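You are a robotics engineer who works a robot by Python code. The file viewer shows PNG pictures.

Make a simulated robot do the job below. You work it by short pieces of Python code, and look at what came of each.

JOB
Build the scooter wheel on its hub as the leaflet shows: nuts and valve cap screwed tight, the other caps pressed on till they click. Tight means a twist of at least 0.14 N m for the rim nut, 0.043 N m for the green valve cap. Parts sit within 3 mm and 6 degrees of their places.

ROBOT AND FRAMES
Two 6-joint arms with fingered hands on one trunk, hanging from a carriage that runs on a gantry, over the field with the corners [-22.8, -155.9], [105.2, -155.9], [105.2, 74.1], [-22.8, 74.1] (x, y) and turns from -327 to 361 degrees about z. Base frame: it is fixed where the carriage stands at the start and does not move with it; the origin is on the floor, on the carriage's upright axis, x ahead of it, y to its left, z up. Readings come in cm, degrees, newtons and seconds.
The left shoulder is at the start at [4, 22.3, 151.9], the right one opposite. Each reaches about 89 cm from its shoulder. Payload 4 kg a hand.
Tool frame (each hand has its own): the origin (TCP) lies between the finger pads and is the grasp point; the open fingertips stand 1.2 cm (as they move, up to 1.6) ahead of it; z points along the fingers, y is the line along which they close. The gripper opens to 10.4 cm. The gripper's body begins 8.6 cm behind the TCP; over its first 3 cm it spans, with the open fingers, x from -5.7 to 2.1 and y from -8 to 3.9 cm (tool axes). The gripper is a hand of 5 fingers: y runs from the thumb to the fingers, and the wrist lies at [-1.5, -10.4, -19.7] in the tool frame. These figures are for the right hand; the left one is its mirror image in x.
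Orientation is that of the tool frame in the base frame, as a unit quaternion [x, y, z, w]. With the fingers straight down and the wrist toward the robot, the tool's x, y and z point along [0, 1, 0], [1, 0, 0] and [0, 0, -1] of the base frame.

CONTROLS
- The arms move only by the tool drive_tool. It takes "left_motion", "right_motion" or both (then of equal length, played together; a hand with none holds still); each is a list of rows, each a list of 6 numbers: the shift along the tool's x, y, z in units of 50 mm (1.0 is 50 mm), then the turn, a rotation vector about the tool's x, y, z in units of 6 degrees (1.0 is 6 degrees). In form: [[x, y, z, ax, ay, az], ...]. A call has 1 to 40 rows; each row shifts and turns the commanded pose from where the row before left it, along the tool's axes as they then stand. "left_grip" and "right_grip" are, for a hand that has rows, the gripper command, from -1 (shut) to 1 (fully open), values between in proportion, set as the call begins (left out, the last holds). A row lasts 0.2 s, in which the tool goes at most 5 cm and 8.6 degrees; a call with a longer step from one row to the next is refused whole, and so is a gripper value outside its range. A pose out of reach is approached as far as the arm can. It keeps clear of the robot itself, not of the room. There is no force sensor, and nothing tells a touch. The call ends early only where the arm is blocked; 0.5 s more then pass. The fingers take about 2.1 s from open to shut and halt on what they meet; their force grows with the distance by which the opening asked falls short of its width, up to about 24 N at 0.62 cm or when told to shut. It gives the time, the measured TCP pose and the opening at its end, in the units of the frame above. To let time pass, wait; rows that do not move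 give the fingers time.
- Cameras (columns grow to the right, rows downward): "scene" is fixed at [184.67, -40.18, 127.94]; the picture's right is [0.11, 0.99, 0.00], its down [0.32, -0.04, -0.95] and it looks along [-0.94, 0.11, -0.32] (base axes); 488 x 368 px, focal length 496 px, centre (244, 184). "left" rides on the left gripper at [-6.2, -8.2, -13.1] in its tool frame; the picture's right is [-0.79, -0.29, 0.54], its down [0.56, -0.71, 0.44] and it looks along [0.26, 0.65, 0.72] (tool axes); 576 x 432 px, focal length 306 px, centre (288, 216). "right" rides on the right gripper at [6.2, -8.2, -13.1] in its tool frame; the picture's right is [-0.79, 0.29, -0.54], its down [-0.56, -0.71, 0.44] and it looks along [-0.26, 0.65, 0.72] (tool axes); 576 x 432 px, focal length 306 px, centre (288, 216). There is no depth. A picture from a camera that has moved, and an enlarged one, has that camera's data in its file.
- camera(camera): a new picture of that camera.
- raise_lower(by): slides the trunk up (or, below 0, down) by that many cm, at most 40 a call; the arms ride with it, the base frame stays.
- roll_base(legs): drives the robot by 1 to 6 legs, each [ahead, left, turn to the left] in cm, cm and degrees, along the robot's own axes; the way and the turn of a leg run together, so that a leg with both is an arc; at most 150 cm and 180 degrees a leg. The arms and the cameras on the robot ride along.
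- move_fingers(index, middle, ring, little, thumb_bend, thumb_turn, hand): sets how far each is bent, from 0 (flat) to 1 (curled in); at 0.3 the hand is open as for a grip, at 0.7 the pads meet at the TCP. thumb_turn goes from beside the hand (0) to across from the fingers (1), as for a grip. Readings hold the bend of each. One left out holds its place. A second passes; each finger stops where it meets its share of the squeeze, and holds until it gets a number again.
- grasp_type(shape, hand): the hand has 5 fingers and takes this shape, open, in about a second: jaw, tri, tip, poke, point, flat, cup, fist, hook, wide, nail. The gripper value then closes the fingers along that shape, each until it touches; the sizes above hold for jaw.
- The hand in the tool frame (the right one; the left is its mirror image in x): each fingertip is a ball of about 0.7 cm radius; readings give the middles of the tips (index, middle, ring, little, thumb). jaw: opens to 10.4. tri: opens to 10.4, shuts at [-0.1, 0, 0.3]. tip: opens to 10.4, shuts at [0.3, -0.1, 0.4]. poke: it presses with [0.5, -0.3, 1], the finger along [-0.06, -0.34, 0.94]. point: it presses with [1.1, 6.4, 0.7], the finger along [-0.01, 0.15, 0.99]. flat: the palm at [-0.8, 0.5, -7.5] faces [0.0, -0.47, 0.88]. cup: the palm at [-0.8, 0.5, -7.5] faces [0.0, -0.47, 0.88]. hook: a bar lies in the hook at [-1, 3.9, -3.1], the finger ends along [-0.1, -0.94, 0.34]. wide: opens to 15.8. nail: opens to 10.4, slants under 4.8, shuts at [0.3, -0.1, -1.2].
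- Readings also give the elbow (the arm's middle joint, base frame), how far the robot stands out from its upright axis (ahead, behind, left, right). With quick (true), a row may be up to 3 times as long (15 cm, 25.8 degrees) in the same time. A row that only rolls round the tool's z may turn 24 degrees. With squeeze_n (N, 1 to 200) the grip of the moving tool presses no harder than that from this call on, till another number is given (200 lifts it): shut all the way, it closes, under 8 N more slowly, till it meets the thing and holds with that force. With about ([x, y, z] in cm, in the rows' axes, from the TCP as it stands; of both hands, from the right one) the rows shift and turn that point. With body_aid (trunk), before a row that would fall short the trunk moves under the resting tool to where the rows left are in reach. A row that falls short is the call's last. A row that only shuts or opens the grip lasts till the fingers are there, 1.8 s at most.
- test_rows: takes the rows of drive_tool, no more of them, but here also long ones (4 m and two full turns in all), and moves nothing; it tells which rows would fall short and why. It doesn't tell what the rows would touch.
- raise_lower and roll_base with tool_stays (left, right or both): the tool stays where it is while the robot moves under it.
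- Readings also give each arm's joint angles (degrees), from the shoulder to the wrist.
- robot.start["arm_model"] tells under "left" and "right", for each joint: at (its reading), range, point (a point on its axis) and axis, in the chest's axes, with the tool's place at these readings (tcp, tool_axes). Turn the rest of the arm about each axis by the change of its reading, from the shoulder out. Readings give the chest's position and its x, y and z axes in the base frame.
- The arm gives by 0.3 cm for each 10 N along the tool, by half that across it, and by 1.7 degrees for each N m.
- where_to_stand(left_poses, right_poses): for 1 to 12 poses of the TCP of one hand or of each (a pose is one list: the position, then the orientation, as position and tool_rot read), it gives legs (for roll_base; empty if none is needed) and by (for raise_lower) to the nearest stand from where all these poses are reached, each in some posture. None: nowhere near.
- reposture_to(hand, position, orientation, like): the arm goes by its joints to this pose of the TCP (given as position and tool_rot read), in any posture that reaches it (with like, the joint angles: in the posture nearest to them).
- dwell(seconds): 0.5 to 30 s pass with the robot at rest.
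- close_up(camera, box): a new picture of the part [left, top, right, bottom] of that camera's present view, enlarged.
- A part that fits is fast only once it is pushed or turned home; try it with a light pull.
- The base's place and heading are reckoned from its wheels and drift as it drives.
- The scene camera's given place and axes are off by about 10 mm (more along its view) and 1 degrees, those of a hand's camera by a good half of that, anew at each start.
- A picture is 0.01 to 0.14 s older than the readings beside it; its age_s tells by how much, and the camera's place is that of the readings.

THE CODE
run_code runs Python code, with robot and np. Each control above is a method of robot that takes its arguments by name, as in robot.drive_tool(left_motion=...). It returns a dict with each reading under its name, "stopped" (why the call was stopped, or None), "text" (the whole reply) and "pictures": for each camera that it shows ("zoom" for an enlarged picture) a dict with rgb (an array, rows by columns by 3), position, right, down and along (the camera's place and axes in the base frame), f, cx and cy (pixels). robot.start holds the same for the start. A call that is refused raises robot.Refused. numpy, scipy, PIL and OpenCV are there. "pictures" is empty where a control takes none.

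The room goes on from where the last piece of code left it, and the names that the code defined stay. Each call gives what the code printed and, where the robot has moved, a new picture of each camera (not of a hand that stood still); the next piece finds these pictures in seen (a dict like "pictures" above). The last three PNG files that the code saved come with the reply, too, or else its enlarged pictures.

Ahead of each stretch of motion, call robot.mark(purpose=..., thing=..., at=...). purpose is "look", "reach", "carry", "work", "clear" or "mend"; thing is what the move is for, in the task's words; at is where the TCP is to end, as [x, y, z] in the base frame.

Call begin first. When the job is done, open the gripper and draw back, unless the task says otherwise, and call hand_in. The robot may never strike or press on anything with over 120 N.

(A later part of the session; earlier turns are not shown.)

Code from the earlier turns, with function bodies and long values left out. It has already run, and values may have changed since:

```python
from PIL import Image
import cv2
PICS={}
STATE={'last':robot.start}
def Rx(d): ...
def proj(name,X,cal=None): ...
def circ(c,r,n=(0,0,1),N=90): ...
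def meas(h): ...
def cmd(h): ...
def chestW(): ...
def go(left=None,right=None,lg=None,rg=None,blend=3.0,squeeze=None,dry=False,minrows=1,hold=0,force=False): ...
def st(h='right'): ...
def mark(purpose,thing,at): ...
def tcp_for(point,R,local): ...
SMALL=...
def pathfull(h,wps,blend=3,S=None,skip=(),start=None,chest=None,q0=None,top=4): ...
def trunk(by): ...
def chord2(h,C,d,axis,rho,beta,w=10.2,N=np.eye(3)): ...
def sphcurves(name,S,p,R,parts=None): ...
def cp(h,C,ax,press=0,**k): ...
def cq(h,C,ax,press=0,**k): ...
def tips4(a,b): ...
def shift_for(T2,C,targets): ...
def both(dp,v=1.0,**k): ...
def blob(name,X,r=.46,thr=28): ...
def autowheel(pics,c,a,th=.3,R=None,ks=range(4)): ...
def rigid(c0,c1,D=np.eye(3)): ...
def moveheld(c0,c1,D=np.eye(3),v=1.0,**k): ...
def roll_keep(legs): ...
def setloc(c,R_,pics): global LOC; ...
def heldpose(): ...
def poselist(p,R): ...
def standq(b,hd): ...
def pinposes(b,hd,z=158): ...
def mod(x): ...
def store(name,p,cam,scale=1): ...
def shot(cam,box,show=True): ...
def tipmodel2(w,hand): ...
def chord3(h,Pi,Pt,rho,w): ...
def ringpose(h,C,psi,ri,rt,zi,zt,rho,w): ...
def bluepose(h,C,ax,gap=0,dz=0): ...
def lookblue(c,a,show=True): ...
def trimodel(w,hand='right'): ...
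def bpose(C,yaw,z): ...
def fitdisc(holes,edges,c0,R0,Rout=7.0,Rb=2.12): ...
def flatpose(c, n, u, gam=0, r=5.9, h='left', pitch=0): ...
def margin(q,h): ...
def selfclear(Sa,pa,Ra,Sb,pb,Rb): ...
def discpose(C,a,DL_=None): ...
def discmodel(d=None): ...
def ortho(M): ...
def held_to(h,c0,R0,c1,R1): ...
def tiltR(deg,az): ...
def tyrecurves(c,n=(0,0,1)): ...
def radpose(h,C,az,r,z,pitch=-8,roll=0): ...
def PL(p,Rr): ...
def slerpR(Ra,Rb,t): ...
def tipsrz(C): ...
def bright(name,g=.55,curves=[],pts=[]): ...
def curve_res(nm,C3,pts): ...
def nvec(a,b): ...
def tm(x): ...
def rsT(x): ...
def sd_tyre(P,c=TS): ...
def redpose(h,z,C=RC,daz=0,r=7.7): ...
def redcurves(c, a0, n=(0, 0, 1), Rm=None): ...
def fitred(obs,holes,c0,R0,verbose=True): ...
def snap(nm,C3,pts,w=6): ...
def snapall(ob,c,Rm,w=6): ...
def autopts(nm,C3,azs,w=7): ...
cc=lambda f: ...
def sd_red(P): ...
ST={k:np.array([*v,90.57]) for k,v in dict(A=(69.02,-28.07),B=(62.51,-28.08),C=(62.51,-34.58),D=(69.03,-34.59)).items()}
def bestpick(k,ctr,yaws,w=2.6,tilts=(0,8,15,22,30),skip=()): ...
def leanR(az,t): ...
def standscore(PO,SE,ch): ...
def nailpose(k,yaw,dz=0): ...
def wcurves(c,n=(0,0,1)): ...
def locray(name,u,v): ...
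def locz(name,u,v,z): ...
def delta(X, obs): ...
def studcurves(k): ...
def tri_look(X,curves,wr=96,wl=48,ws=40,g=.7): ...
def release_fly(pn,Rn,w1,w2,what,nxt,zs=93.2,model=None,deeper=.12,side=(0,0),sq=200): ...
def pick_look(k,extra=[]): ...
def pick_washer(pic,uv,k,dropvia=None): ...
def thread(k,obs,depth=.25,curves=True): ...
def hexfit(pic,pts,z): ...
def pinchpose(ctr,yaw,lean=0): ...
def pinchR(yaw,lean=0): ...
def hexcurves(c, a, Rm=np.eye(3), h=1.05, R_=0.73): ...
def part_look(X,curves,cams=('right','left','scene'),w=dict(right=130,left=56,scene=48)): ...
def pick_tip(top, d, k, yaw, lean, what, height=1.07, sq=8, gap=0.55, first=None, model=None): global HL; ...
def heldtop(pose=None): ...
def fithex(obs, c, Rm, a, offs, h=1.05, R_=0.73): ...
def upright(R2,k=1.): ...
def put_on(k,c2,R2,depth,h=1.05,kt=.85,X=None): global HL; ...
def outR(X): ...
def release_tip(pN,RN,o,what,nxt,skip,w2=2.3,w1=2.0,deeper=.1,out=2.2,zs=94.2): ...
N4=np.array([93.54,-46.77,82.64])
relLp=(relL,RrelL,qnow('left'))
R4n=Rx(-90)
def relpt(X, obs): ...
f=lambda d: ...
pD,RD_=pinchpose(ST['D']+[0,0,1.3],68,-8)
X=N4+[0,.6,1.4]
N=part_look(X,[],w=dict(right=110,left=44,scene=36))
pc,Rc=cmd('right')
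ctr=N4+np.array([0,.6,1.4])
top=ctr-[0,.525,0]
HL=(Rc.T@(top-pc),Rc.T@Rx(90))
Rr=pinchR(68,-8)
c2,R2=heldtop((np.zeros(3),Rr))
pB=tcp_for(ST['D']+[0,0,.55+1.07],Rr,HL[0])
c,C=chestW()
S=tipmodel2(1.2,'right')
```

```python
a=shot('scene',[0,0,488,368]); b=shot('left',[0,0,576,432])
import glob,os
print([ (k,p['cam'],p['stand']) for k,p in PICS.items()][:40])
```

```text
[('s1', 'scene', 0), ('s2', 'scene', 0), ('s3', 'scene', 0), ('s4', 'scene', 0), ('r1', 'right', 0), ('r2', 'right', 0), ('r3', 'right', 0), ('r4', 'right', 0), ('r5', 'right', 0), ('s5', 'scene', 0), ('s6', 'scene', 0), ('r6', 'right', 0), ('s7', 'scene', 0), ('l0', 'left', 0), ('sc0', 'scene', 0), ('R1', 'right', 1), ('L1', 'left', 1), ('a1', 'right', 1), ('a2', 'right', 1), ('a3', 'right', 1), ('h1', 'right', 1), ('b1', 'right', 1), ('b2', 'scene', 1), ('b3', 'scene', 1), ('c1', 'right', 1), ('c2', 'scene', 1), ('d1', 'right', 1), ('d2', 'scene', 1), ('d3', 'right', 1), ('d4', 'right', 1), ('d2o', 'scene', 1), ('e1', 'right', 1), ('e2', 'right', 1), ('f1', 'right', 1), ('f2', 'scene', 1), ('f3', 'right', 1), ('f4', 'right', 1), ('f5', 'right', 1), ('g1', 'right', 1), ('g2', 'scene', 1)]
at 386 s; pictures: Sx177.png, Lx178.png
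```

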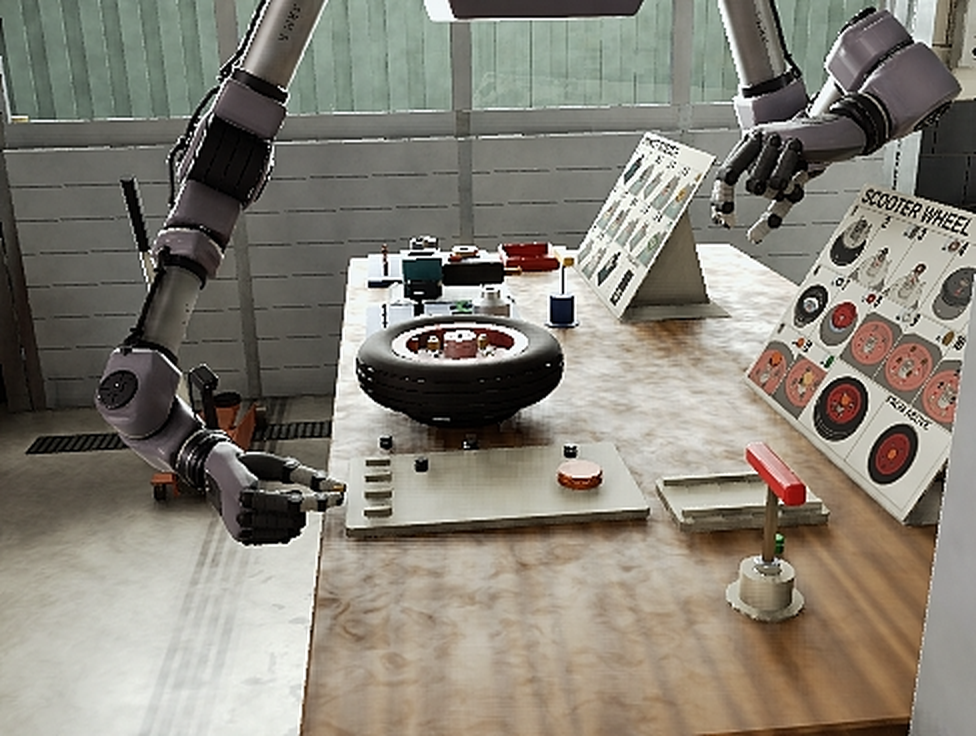

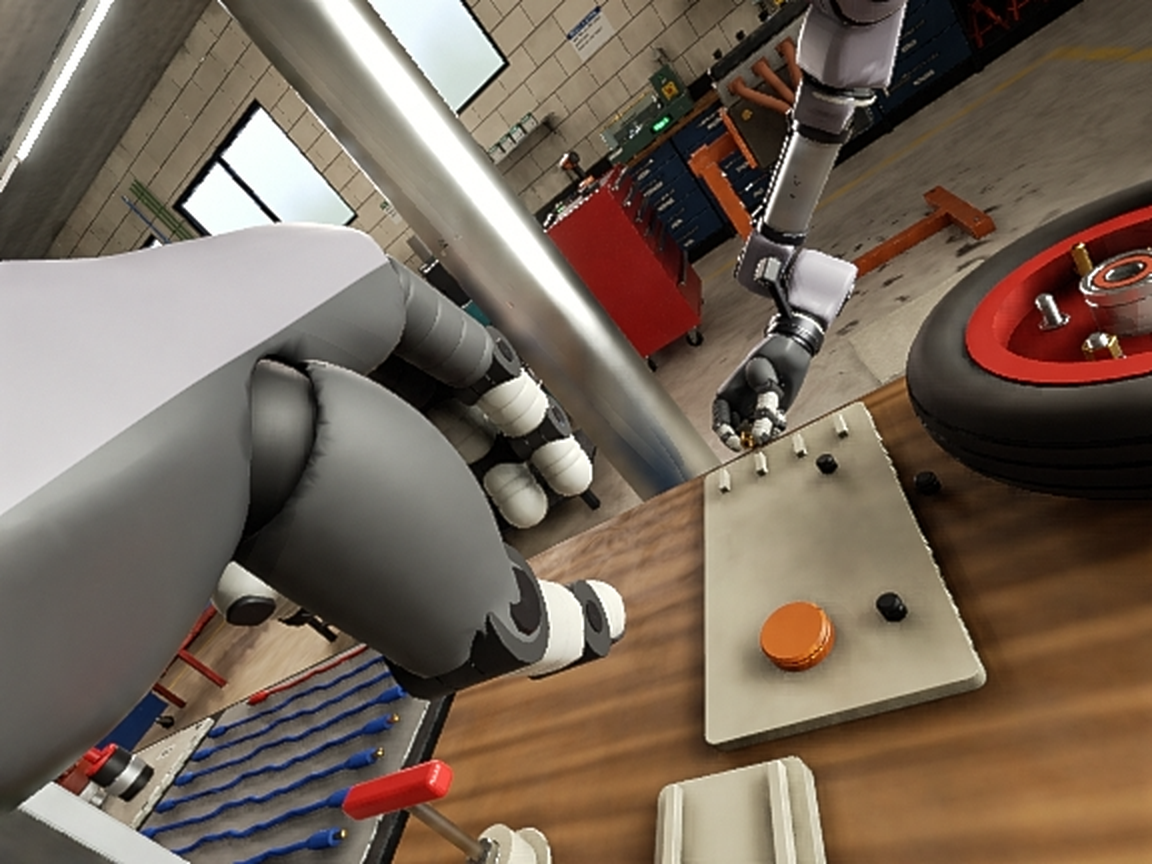

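```python
a=shot('scene',[368,85,488,265]); b=shot('scene',[345,210,425,320]); c=shot('left',[150,360,300,432])
```

```text
at 386 s; pictures: Sx179.png, Sx180.png, Lx181.png
```

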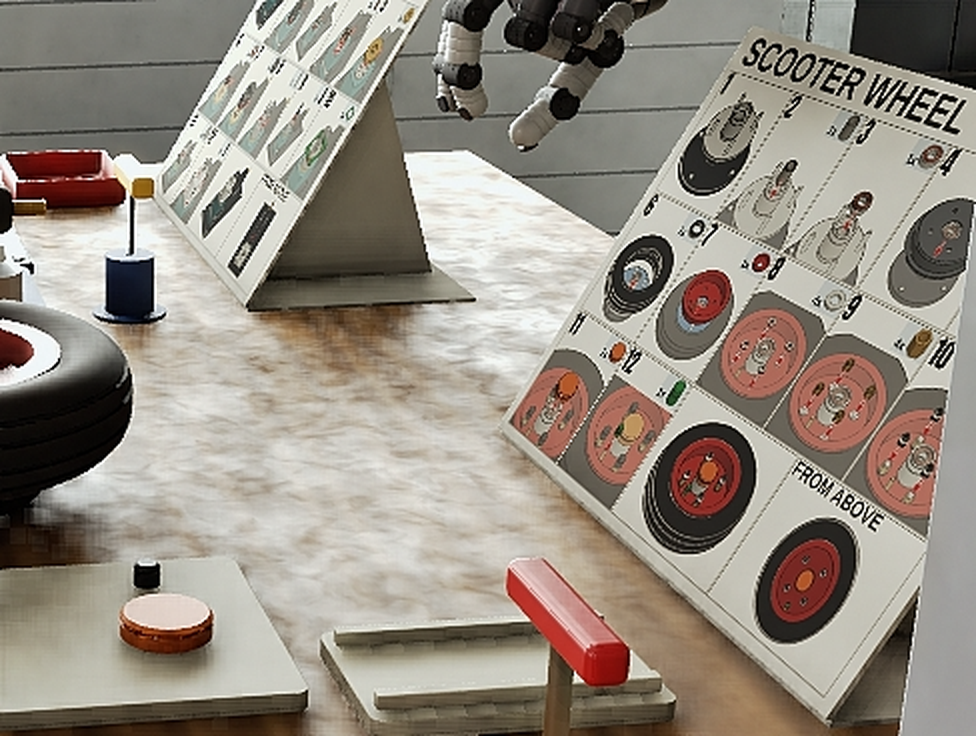

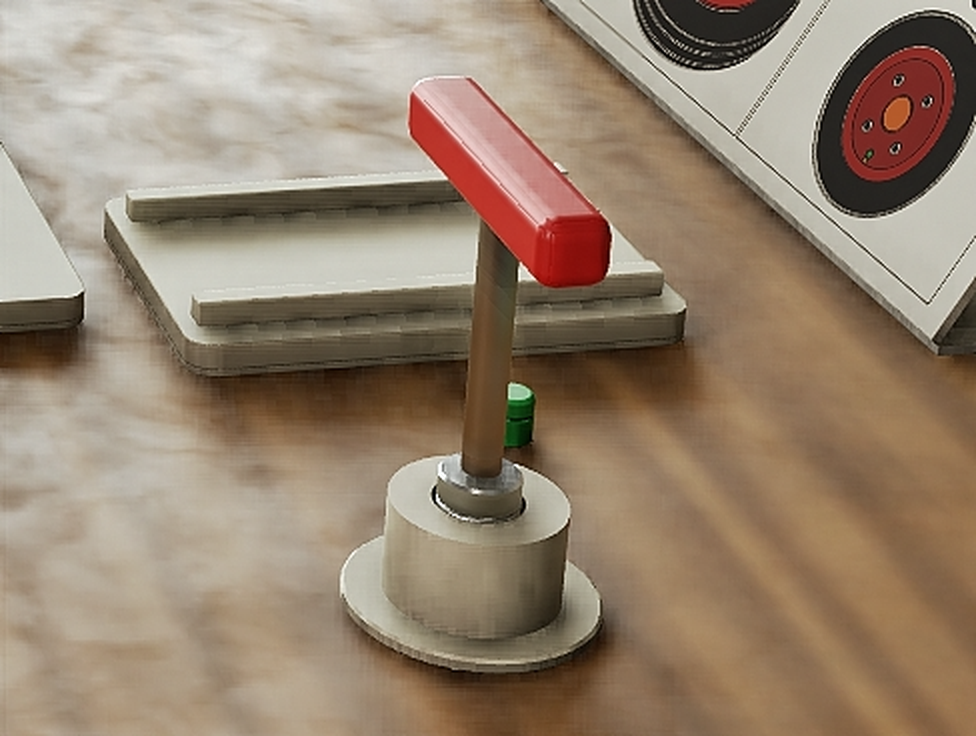

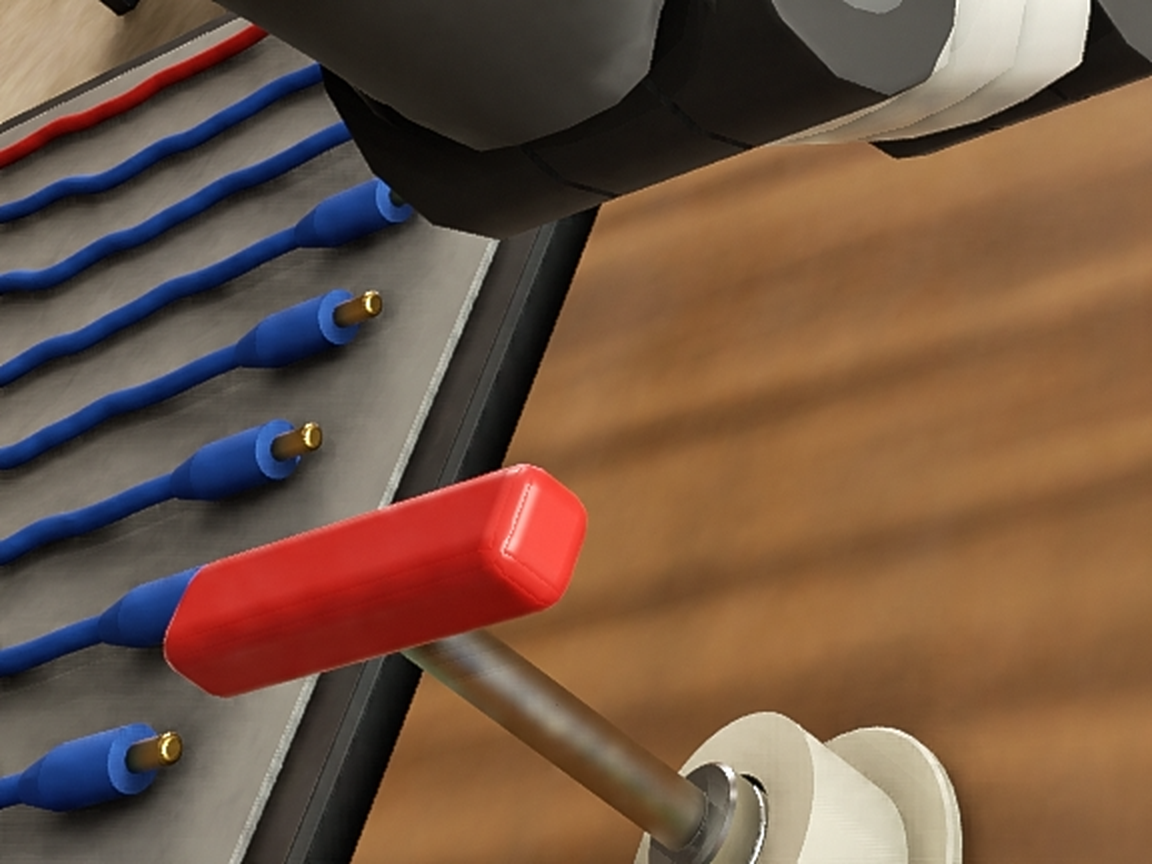

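```python
mark('carry','nut',pB)
trunk(8)
p1,Rc=cmd('right')
Wr=[(p1+[-1,1,5],slerpR(Rc,Rr,.1),3),(np.r_[pB[:2]+[6,-3],96],slerpR(Rc,Rr,.8),4),(np.r_[pB[:2],94.5],Rr,3),(pB+[0,0,.3],Rr,1.2)]
Q=pathfull('right',Wr,[3,3,1.2,1],S,skip=('tray',))
go(right=Wr,blend=[3,3,1.2,1],hold=1); st('right')
c2,R2=heldtop(); print(c2)
N=part_look(ST['D']+[0,0,.6],studcurves('D')+hexcurves(c2,-22,R2))
```

```text
trunk [54.84, -20.4, 151.98] [-69.2, 10.8]
right rows 19 ikerr 0 qmin [-56.  -6.  49.  39. -63. -78.] qmax [ -5.  37. 126. 135. -34. -31.] [(0.5, 'part', 'studs'), (0.99, 'index', 'studs'), (1.0, 'thumb', 'studs'), (2.75, 'thumb', 'red')]
right t 391.8 pos [ 69.46 -34.8   92.61] err [ 0.06 -0.02  0.11] roterr [0.12 0.17 0.02] w 0.99 bend [0.67, 0.98, 1.0, 1.0, 0.67, 1.0] 
  tips [[0.61, 1.2, 0.36], [-0.98, -0.25, -5.48], [-2.67, -0.54, -6.2], [-4.18, -0.74, -6.85], [0.03, -1.19, 0.21]] q [-55.0, -5.7, 0.0, 122.6, 40.2, -41.1, -78.0]
[ 69.01 -34.59  92.49]
['Rx182', 'Lx183', 'Sx184'] [[589.0, 436.0], [506.0, 450.0], [508.0, 385.0]]
at 392 s; pictures: scene, right, left, Rx182.png, Lx183.png, Sx184.png
```

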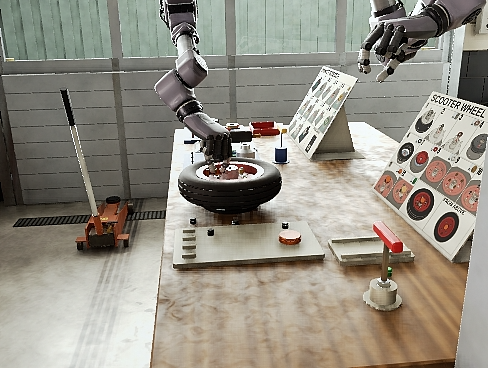

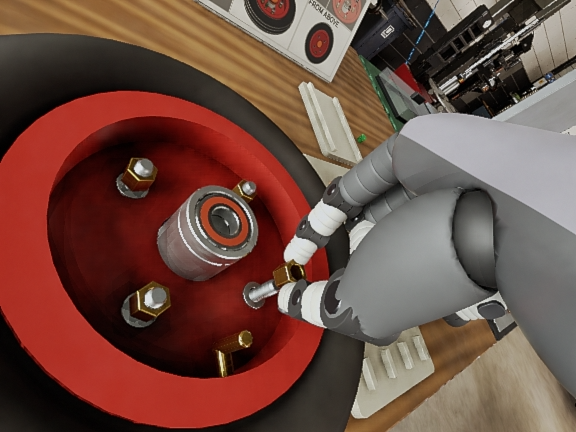

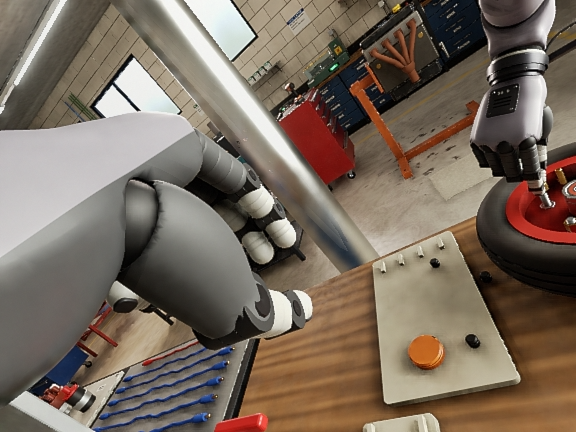

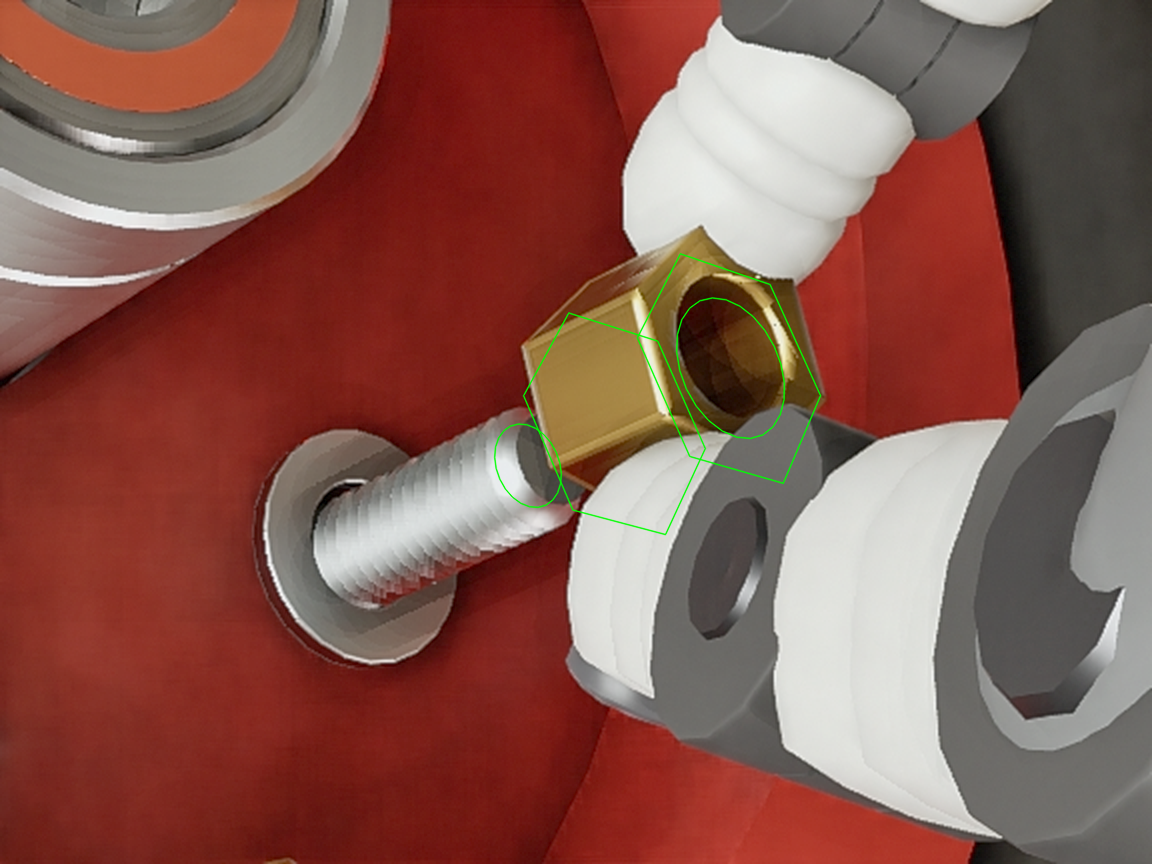

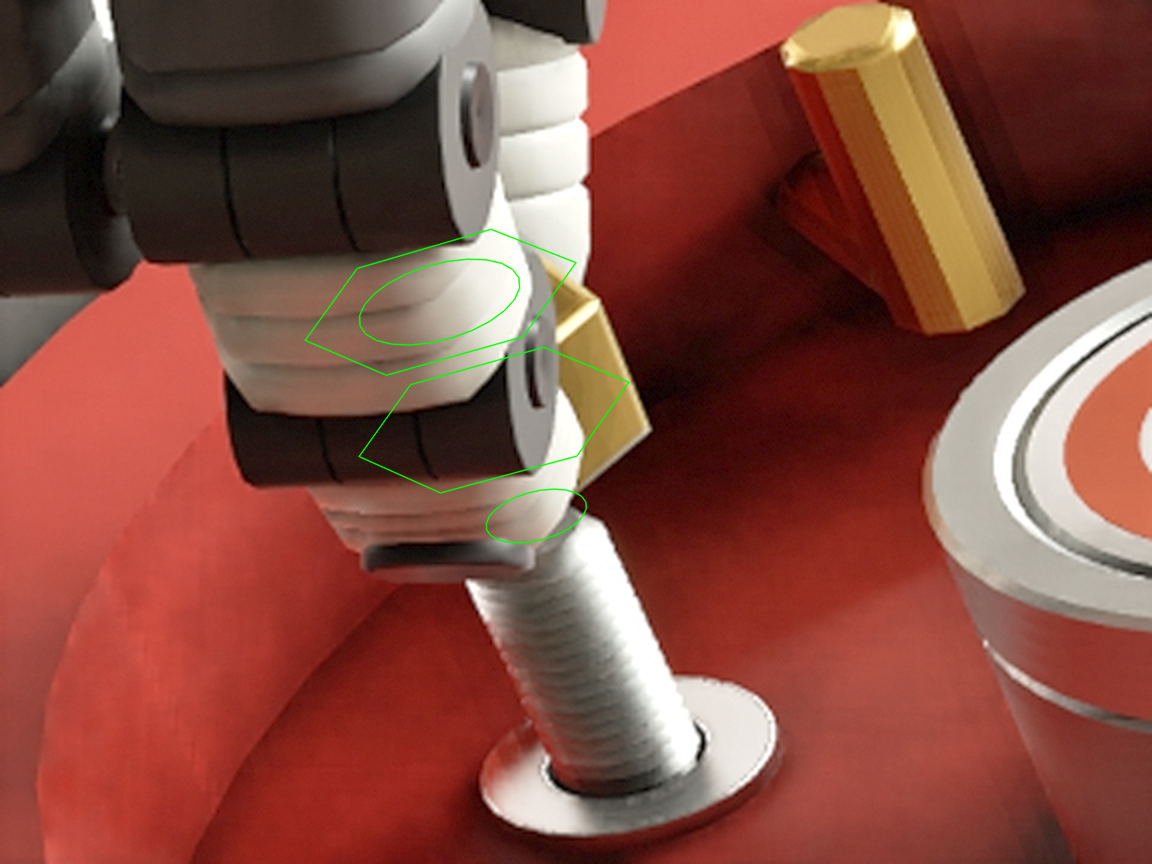

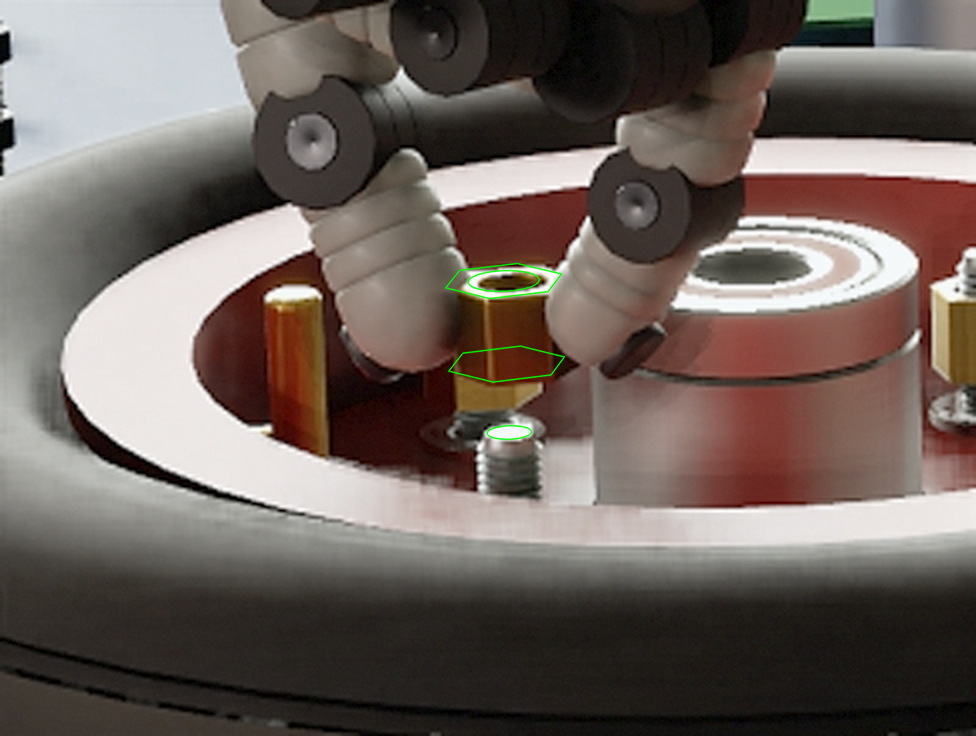

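```python
XD=ST['D']; W0=np.r_[XD[:2],88.56]
for n in N: print(n,proj(n,XD).round(),proj(n,W0).round())
offs={'Rx182':np.array([357,547])-proj('Rx182',W0),'Lx183':np.array([629,753])-proj('Lx183',W0),'Sx184':np.array([510,432])-proj('Sx184',XD)}
print(offs)
obs=[('Rx182','t',703,228),('Rx182','t',793,280),('Rx182','t',640,293),('Rx182','t',668,413),('Rx182','t',822,398),('Rx182','b',524,347),('Rx182','b',552,467),
     ('Lx183','t',598,300),('Lx183','b',651,430),('Sx184','c',508,282)]
c3,R3=fithex(obs,c2,R2,-22+0,offs)
def drawoff(n,curves,off):
    p=PICS[n]; s=p['scale']; im=np.array(Image.fromarray(p['rgb']).resize((p['rgb'].shape[1]*s,p['rgb'].shape[0]*s),Image.LANCZOS)); im=(255*(im/255.)**.7).astype(np.uint8)
    for C in curves:
        uv=proj(n,np.array(C))-.5+off; cv2.polylines(im,[np.int32(np.clip(uv,-3000,3000)*16)],False,(0,255,0),1,cv2.LINE_AA,4)
    Image.fromarray(im).save(n+'.png')
cur=[circ(XD,.27,(0,0,1),25),circ(XD-[0,0,.1],.37,(0,0,1),25),circ(XD-[0,0,1],.37,(0,0,1),25),circ(W0,.37,(0,0,1),25),circ(W0,.85,(0,0,1),25)]+hexcurves(c3,-22,R3)
for n in N: drawoff(n,cur,offs[n])
```

```text
Rx182 [528. 465.] [344. 554.]
Lx183 [536. 516.] [635. 733.]
Sx184 [509. 433.] [515. 590.]
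{'Rx182': array([13.21, -7.5 ]), 'Lx183': array([-5.75, 19.65]), 'Sx184': array([ 0.73, -0.53])}
top [ 68.93 -34.5   92.46] bottom [ 68.96 -34.45  91.42] tilt [-1.7 -2.4] turn -12.4 res [-0.7  0.  -0.8  0.2 -0.7 -0.1 -0.4  0.5 -0.5  0.1  0.1 -0.4  0.  -0.5 -1.   0.1 -1.4 -1.   1.2 -0.5  0.3 -0.1 -1.2]
at 392 s; pictures: Rx182.png, Lx183.png, Sx184.png
```

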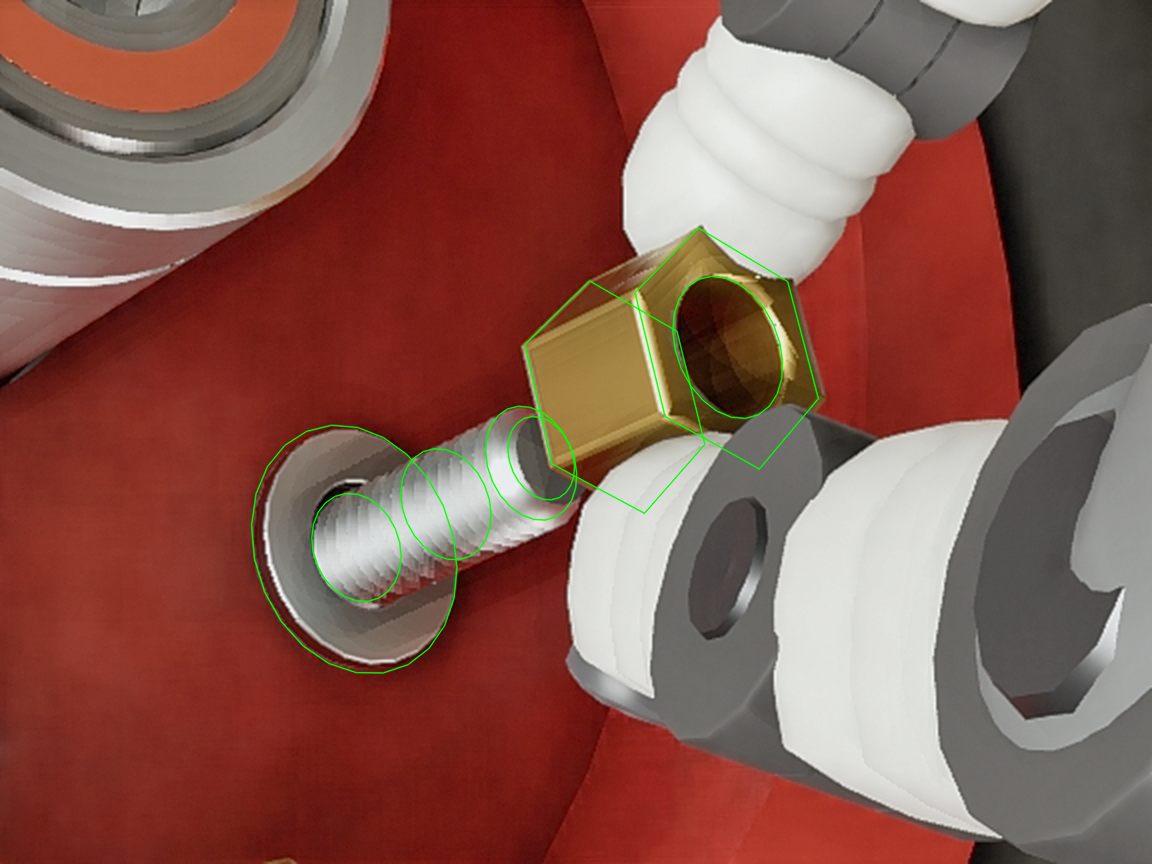

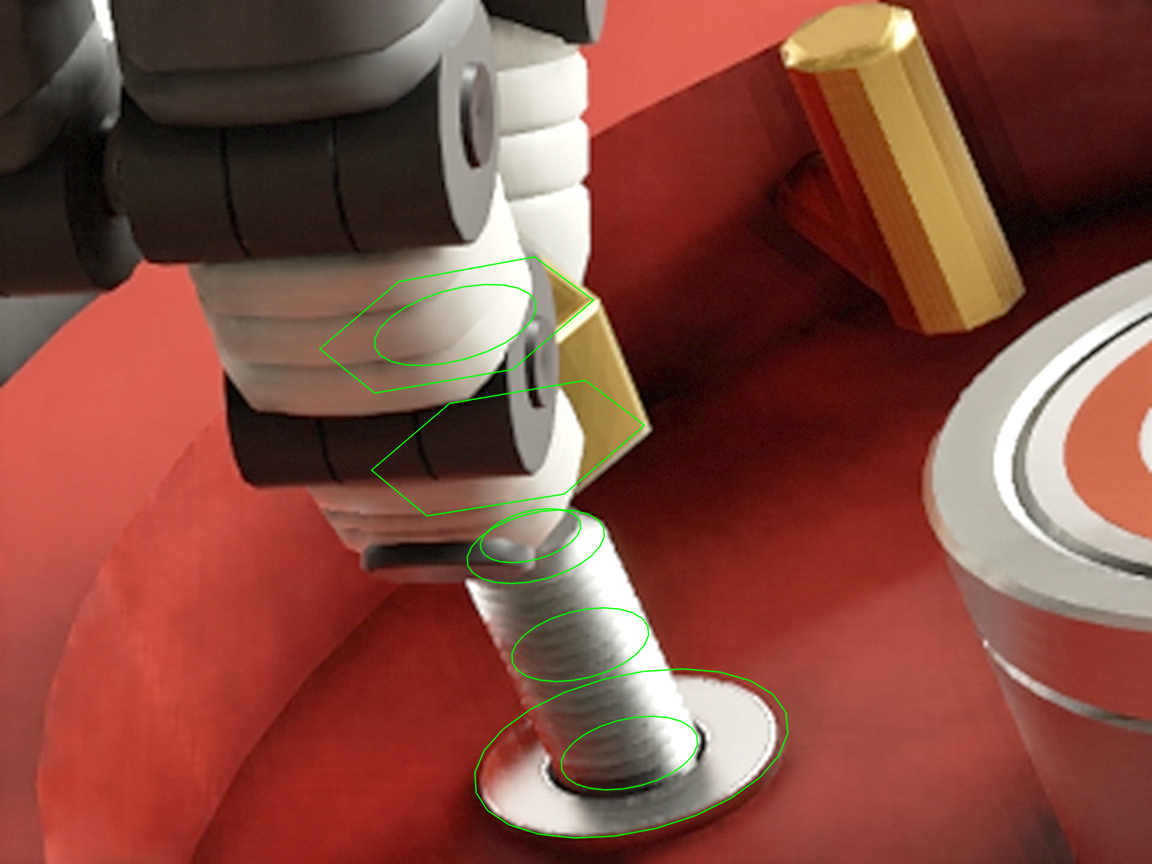

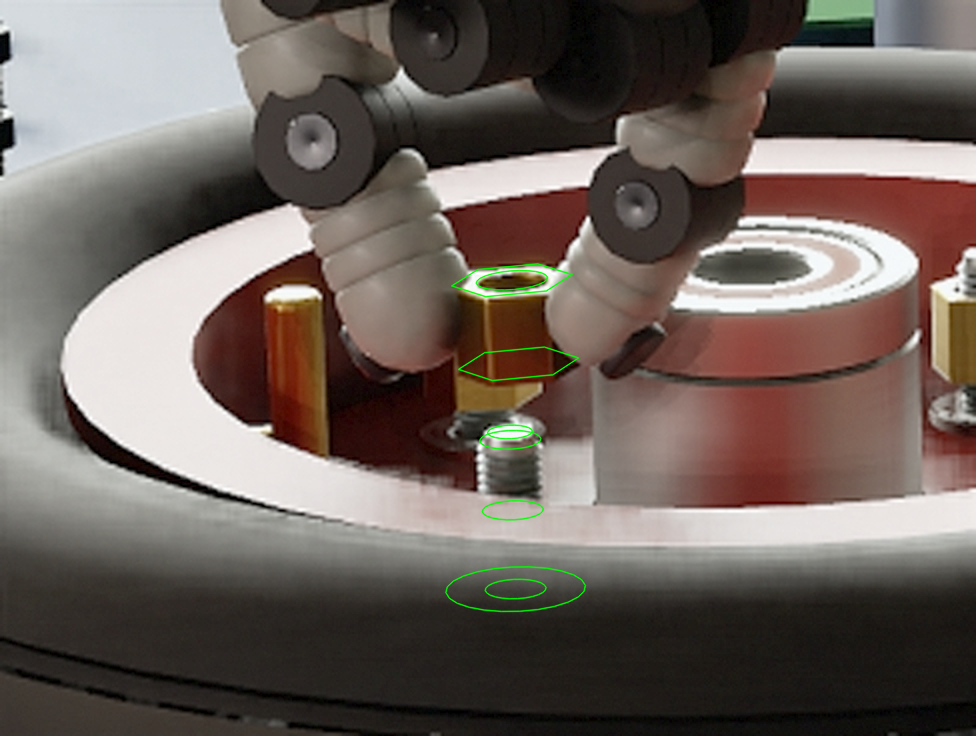

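```python
offs['Rx182']+= [2,4]; offs['Lx183']+=[-3,0]
obs2=obs+[('Sx184','c',508,282),('Sx184','d',510,364)]
c3,R3=fithex(obs2,c2,R2,-22,offs)
c2,R2=put_on('D',c3,R3,0.5)
print(c2)
N=part_look(ST['D']+[0,0,.2],hexcurves(c2,-22,R2))
```

```text
top [ 68.92 -34.48  92.47] bottom [ 68.94 -34.45  91.42] tilt [-1.3 -1.6] turn -13.0 res [-0.6  0.4 -0.8  0.8 -0.7  0.  -0.4  0.6 -0.5  0.6  0.1  0.1 -0.  -0.1 -1.   0.2 -1.4 -1.1  1.5 -0.6  1.5 -0.6  2.6 -0.2  0.2 -0.1 -1.3]
right t 393.4 pos [ 69.39 -34.85  91.26] err [-0.09  0.04  0.11] roterr [ 0.01  0.05 -0.17] w 1.11 bend [0.67, 0.98, 1.0, 1.0, 0.66, 1.0] 
  tips [[0.61, 1.2, 0.36], [-0.98, -0.25, -5.48], [-2.67, -0.54, -6.2], [-4.18, -0.74, -6.85], [0.03, -1.19, 0.21]] q [-53.3, -6.5, 0.0, 120.0, 37.7, -41.0, -77.4]
[ 69.   -34.59  91.12]
['Rx185', 'Lx186', 'Sx187'] [[572.0, 416.0], [505.0, 452.0], [488.0, 376.0]]
at 393 s; pictures: scene, right, Rx185.png, Lx186.png, Sx187.png
```

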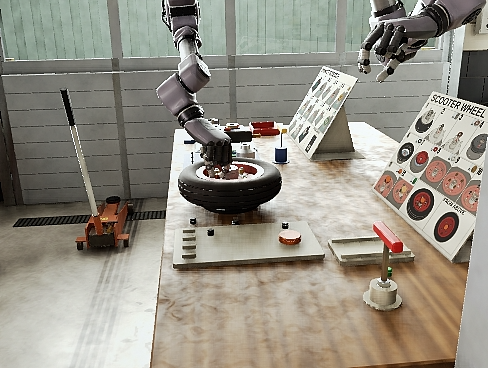

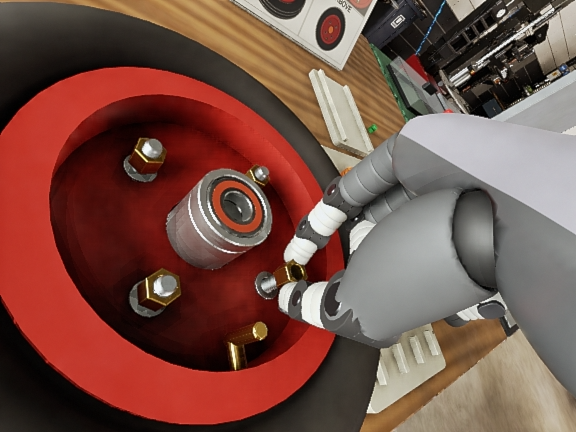

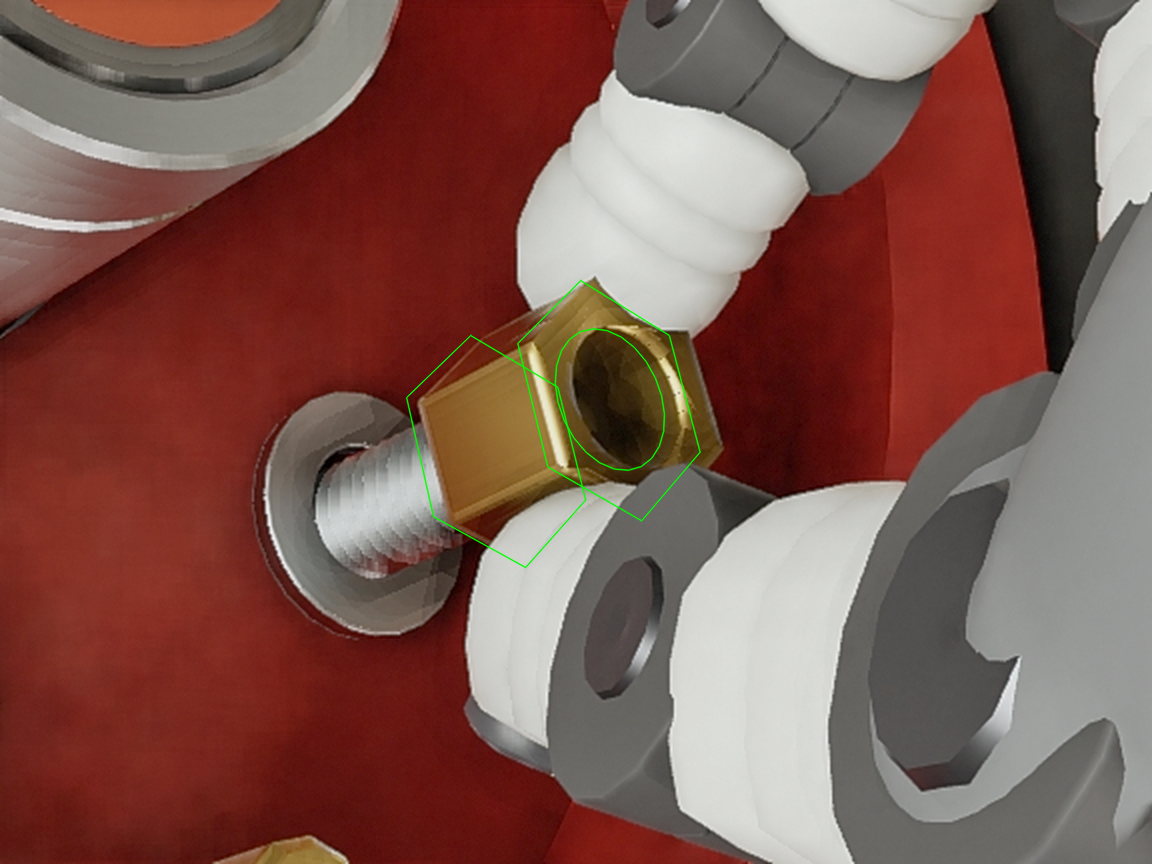

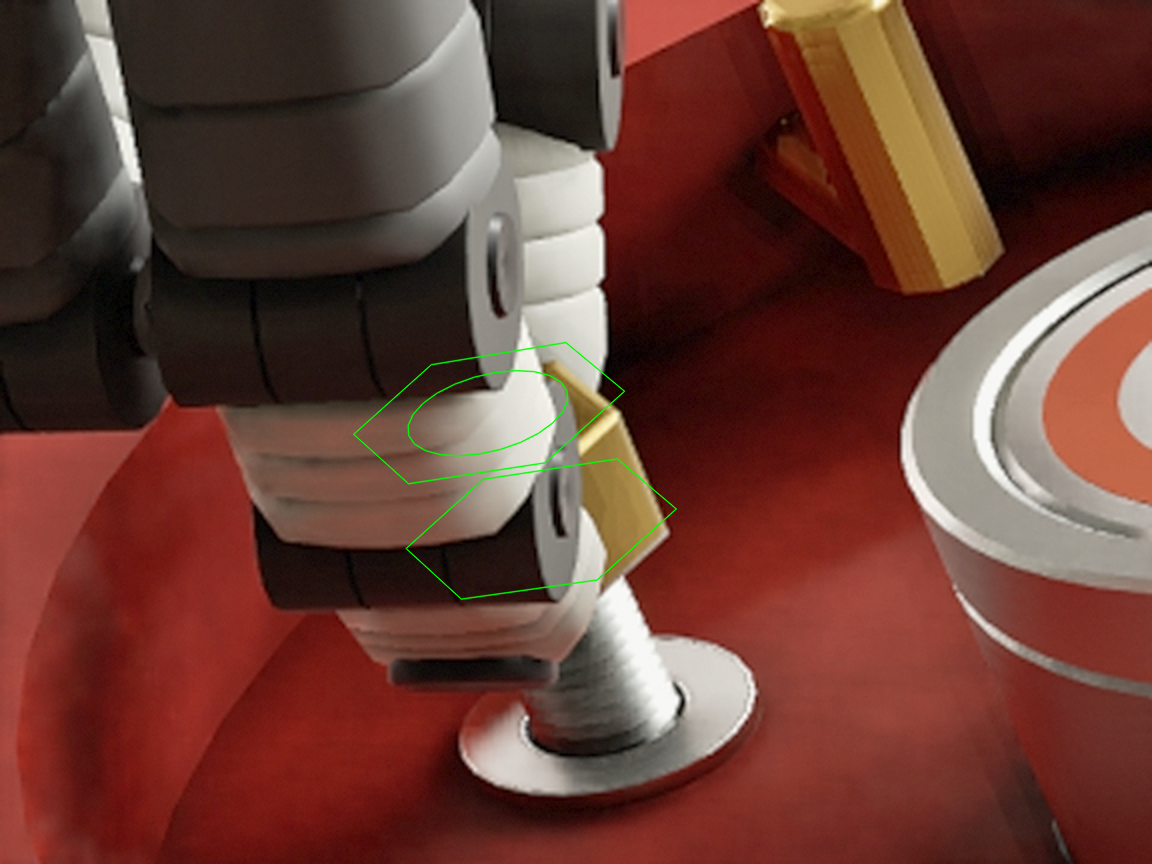

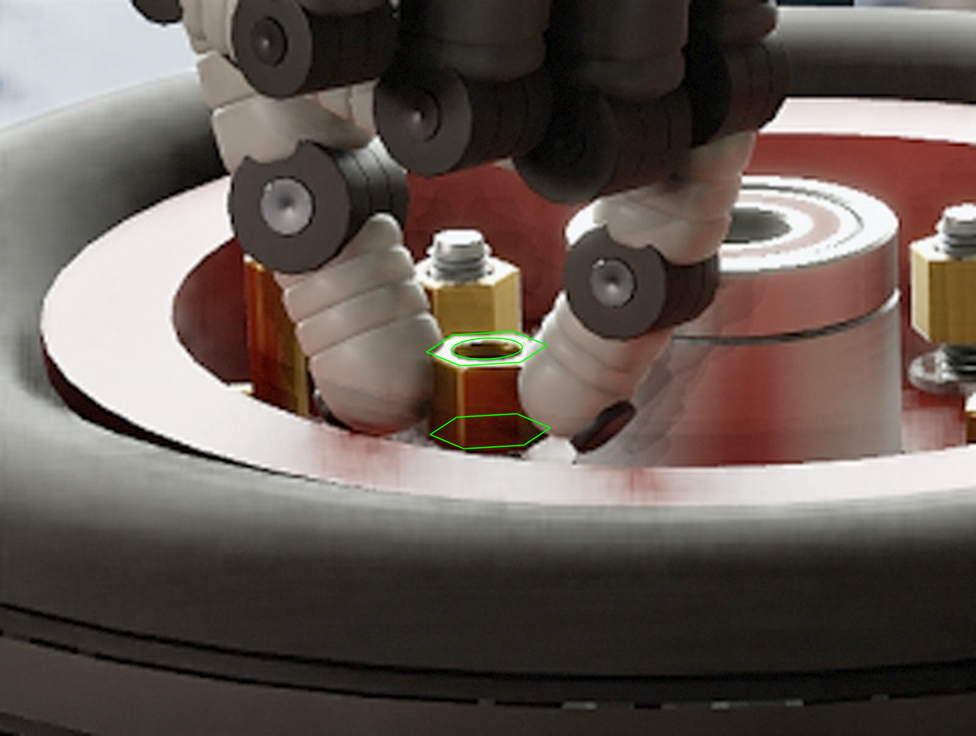

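```python
WC=np.array([115.2,-9.85])
def boxcurves(c,Rm,h):
    s=[np.array([a,b,d]) for a in(-1,1) for b in(-1,1) for d in(-1,1)]; P=[c+Rm@(np.array(h)*v) for v in s]
    return [np.array([P[i] for i in idx]) for idx in([0,1,3,2,0],[4,5,7,6,4],[0,4],[1,5],[2,6],[3,7])]
def wrcurves(top,Rm,L=4.65,hw=.8,hh=.85,zs0=8.,zs1=11.1,rs_=.95,rsh=.45):
    # top: centre of the handle; Rm: x along the handle, z up
    z=Rm[:,2]
    return boxcurves(top,Rm,[L,hw,hh])+[circ(top-z*hh,rsh,z,25),circ(top-z*zs0,rsh,z,25),circ(top-z*zs0,rs_,z,25),circ(top-z*zs1,rs_,z,25)]
W0c=np.r_[WC,93.65]
cur=wrcurves(W0c,np.eye(3))+[circ(np.r_[WC,85],2.1,(0,0,1),40),circ(np.r_[WC,82.3],3.0,(0,0,1),40)]
for n in ['Sx180','Lx181','Rx166']: bright(n,.8,cur)
```

```text
at 393 s; pictures: Sx180.png, Lx181.png, Rx166.png
```

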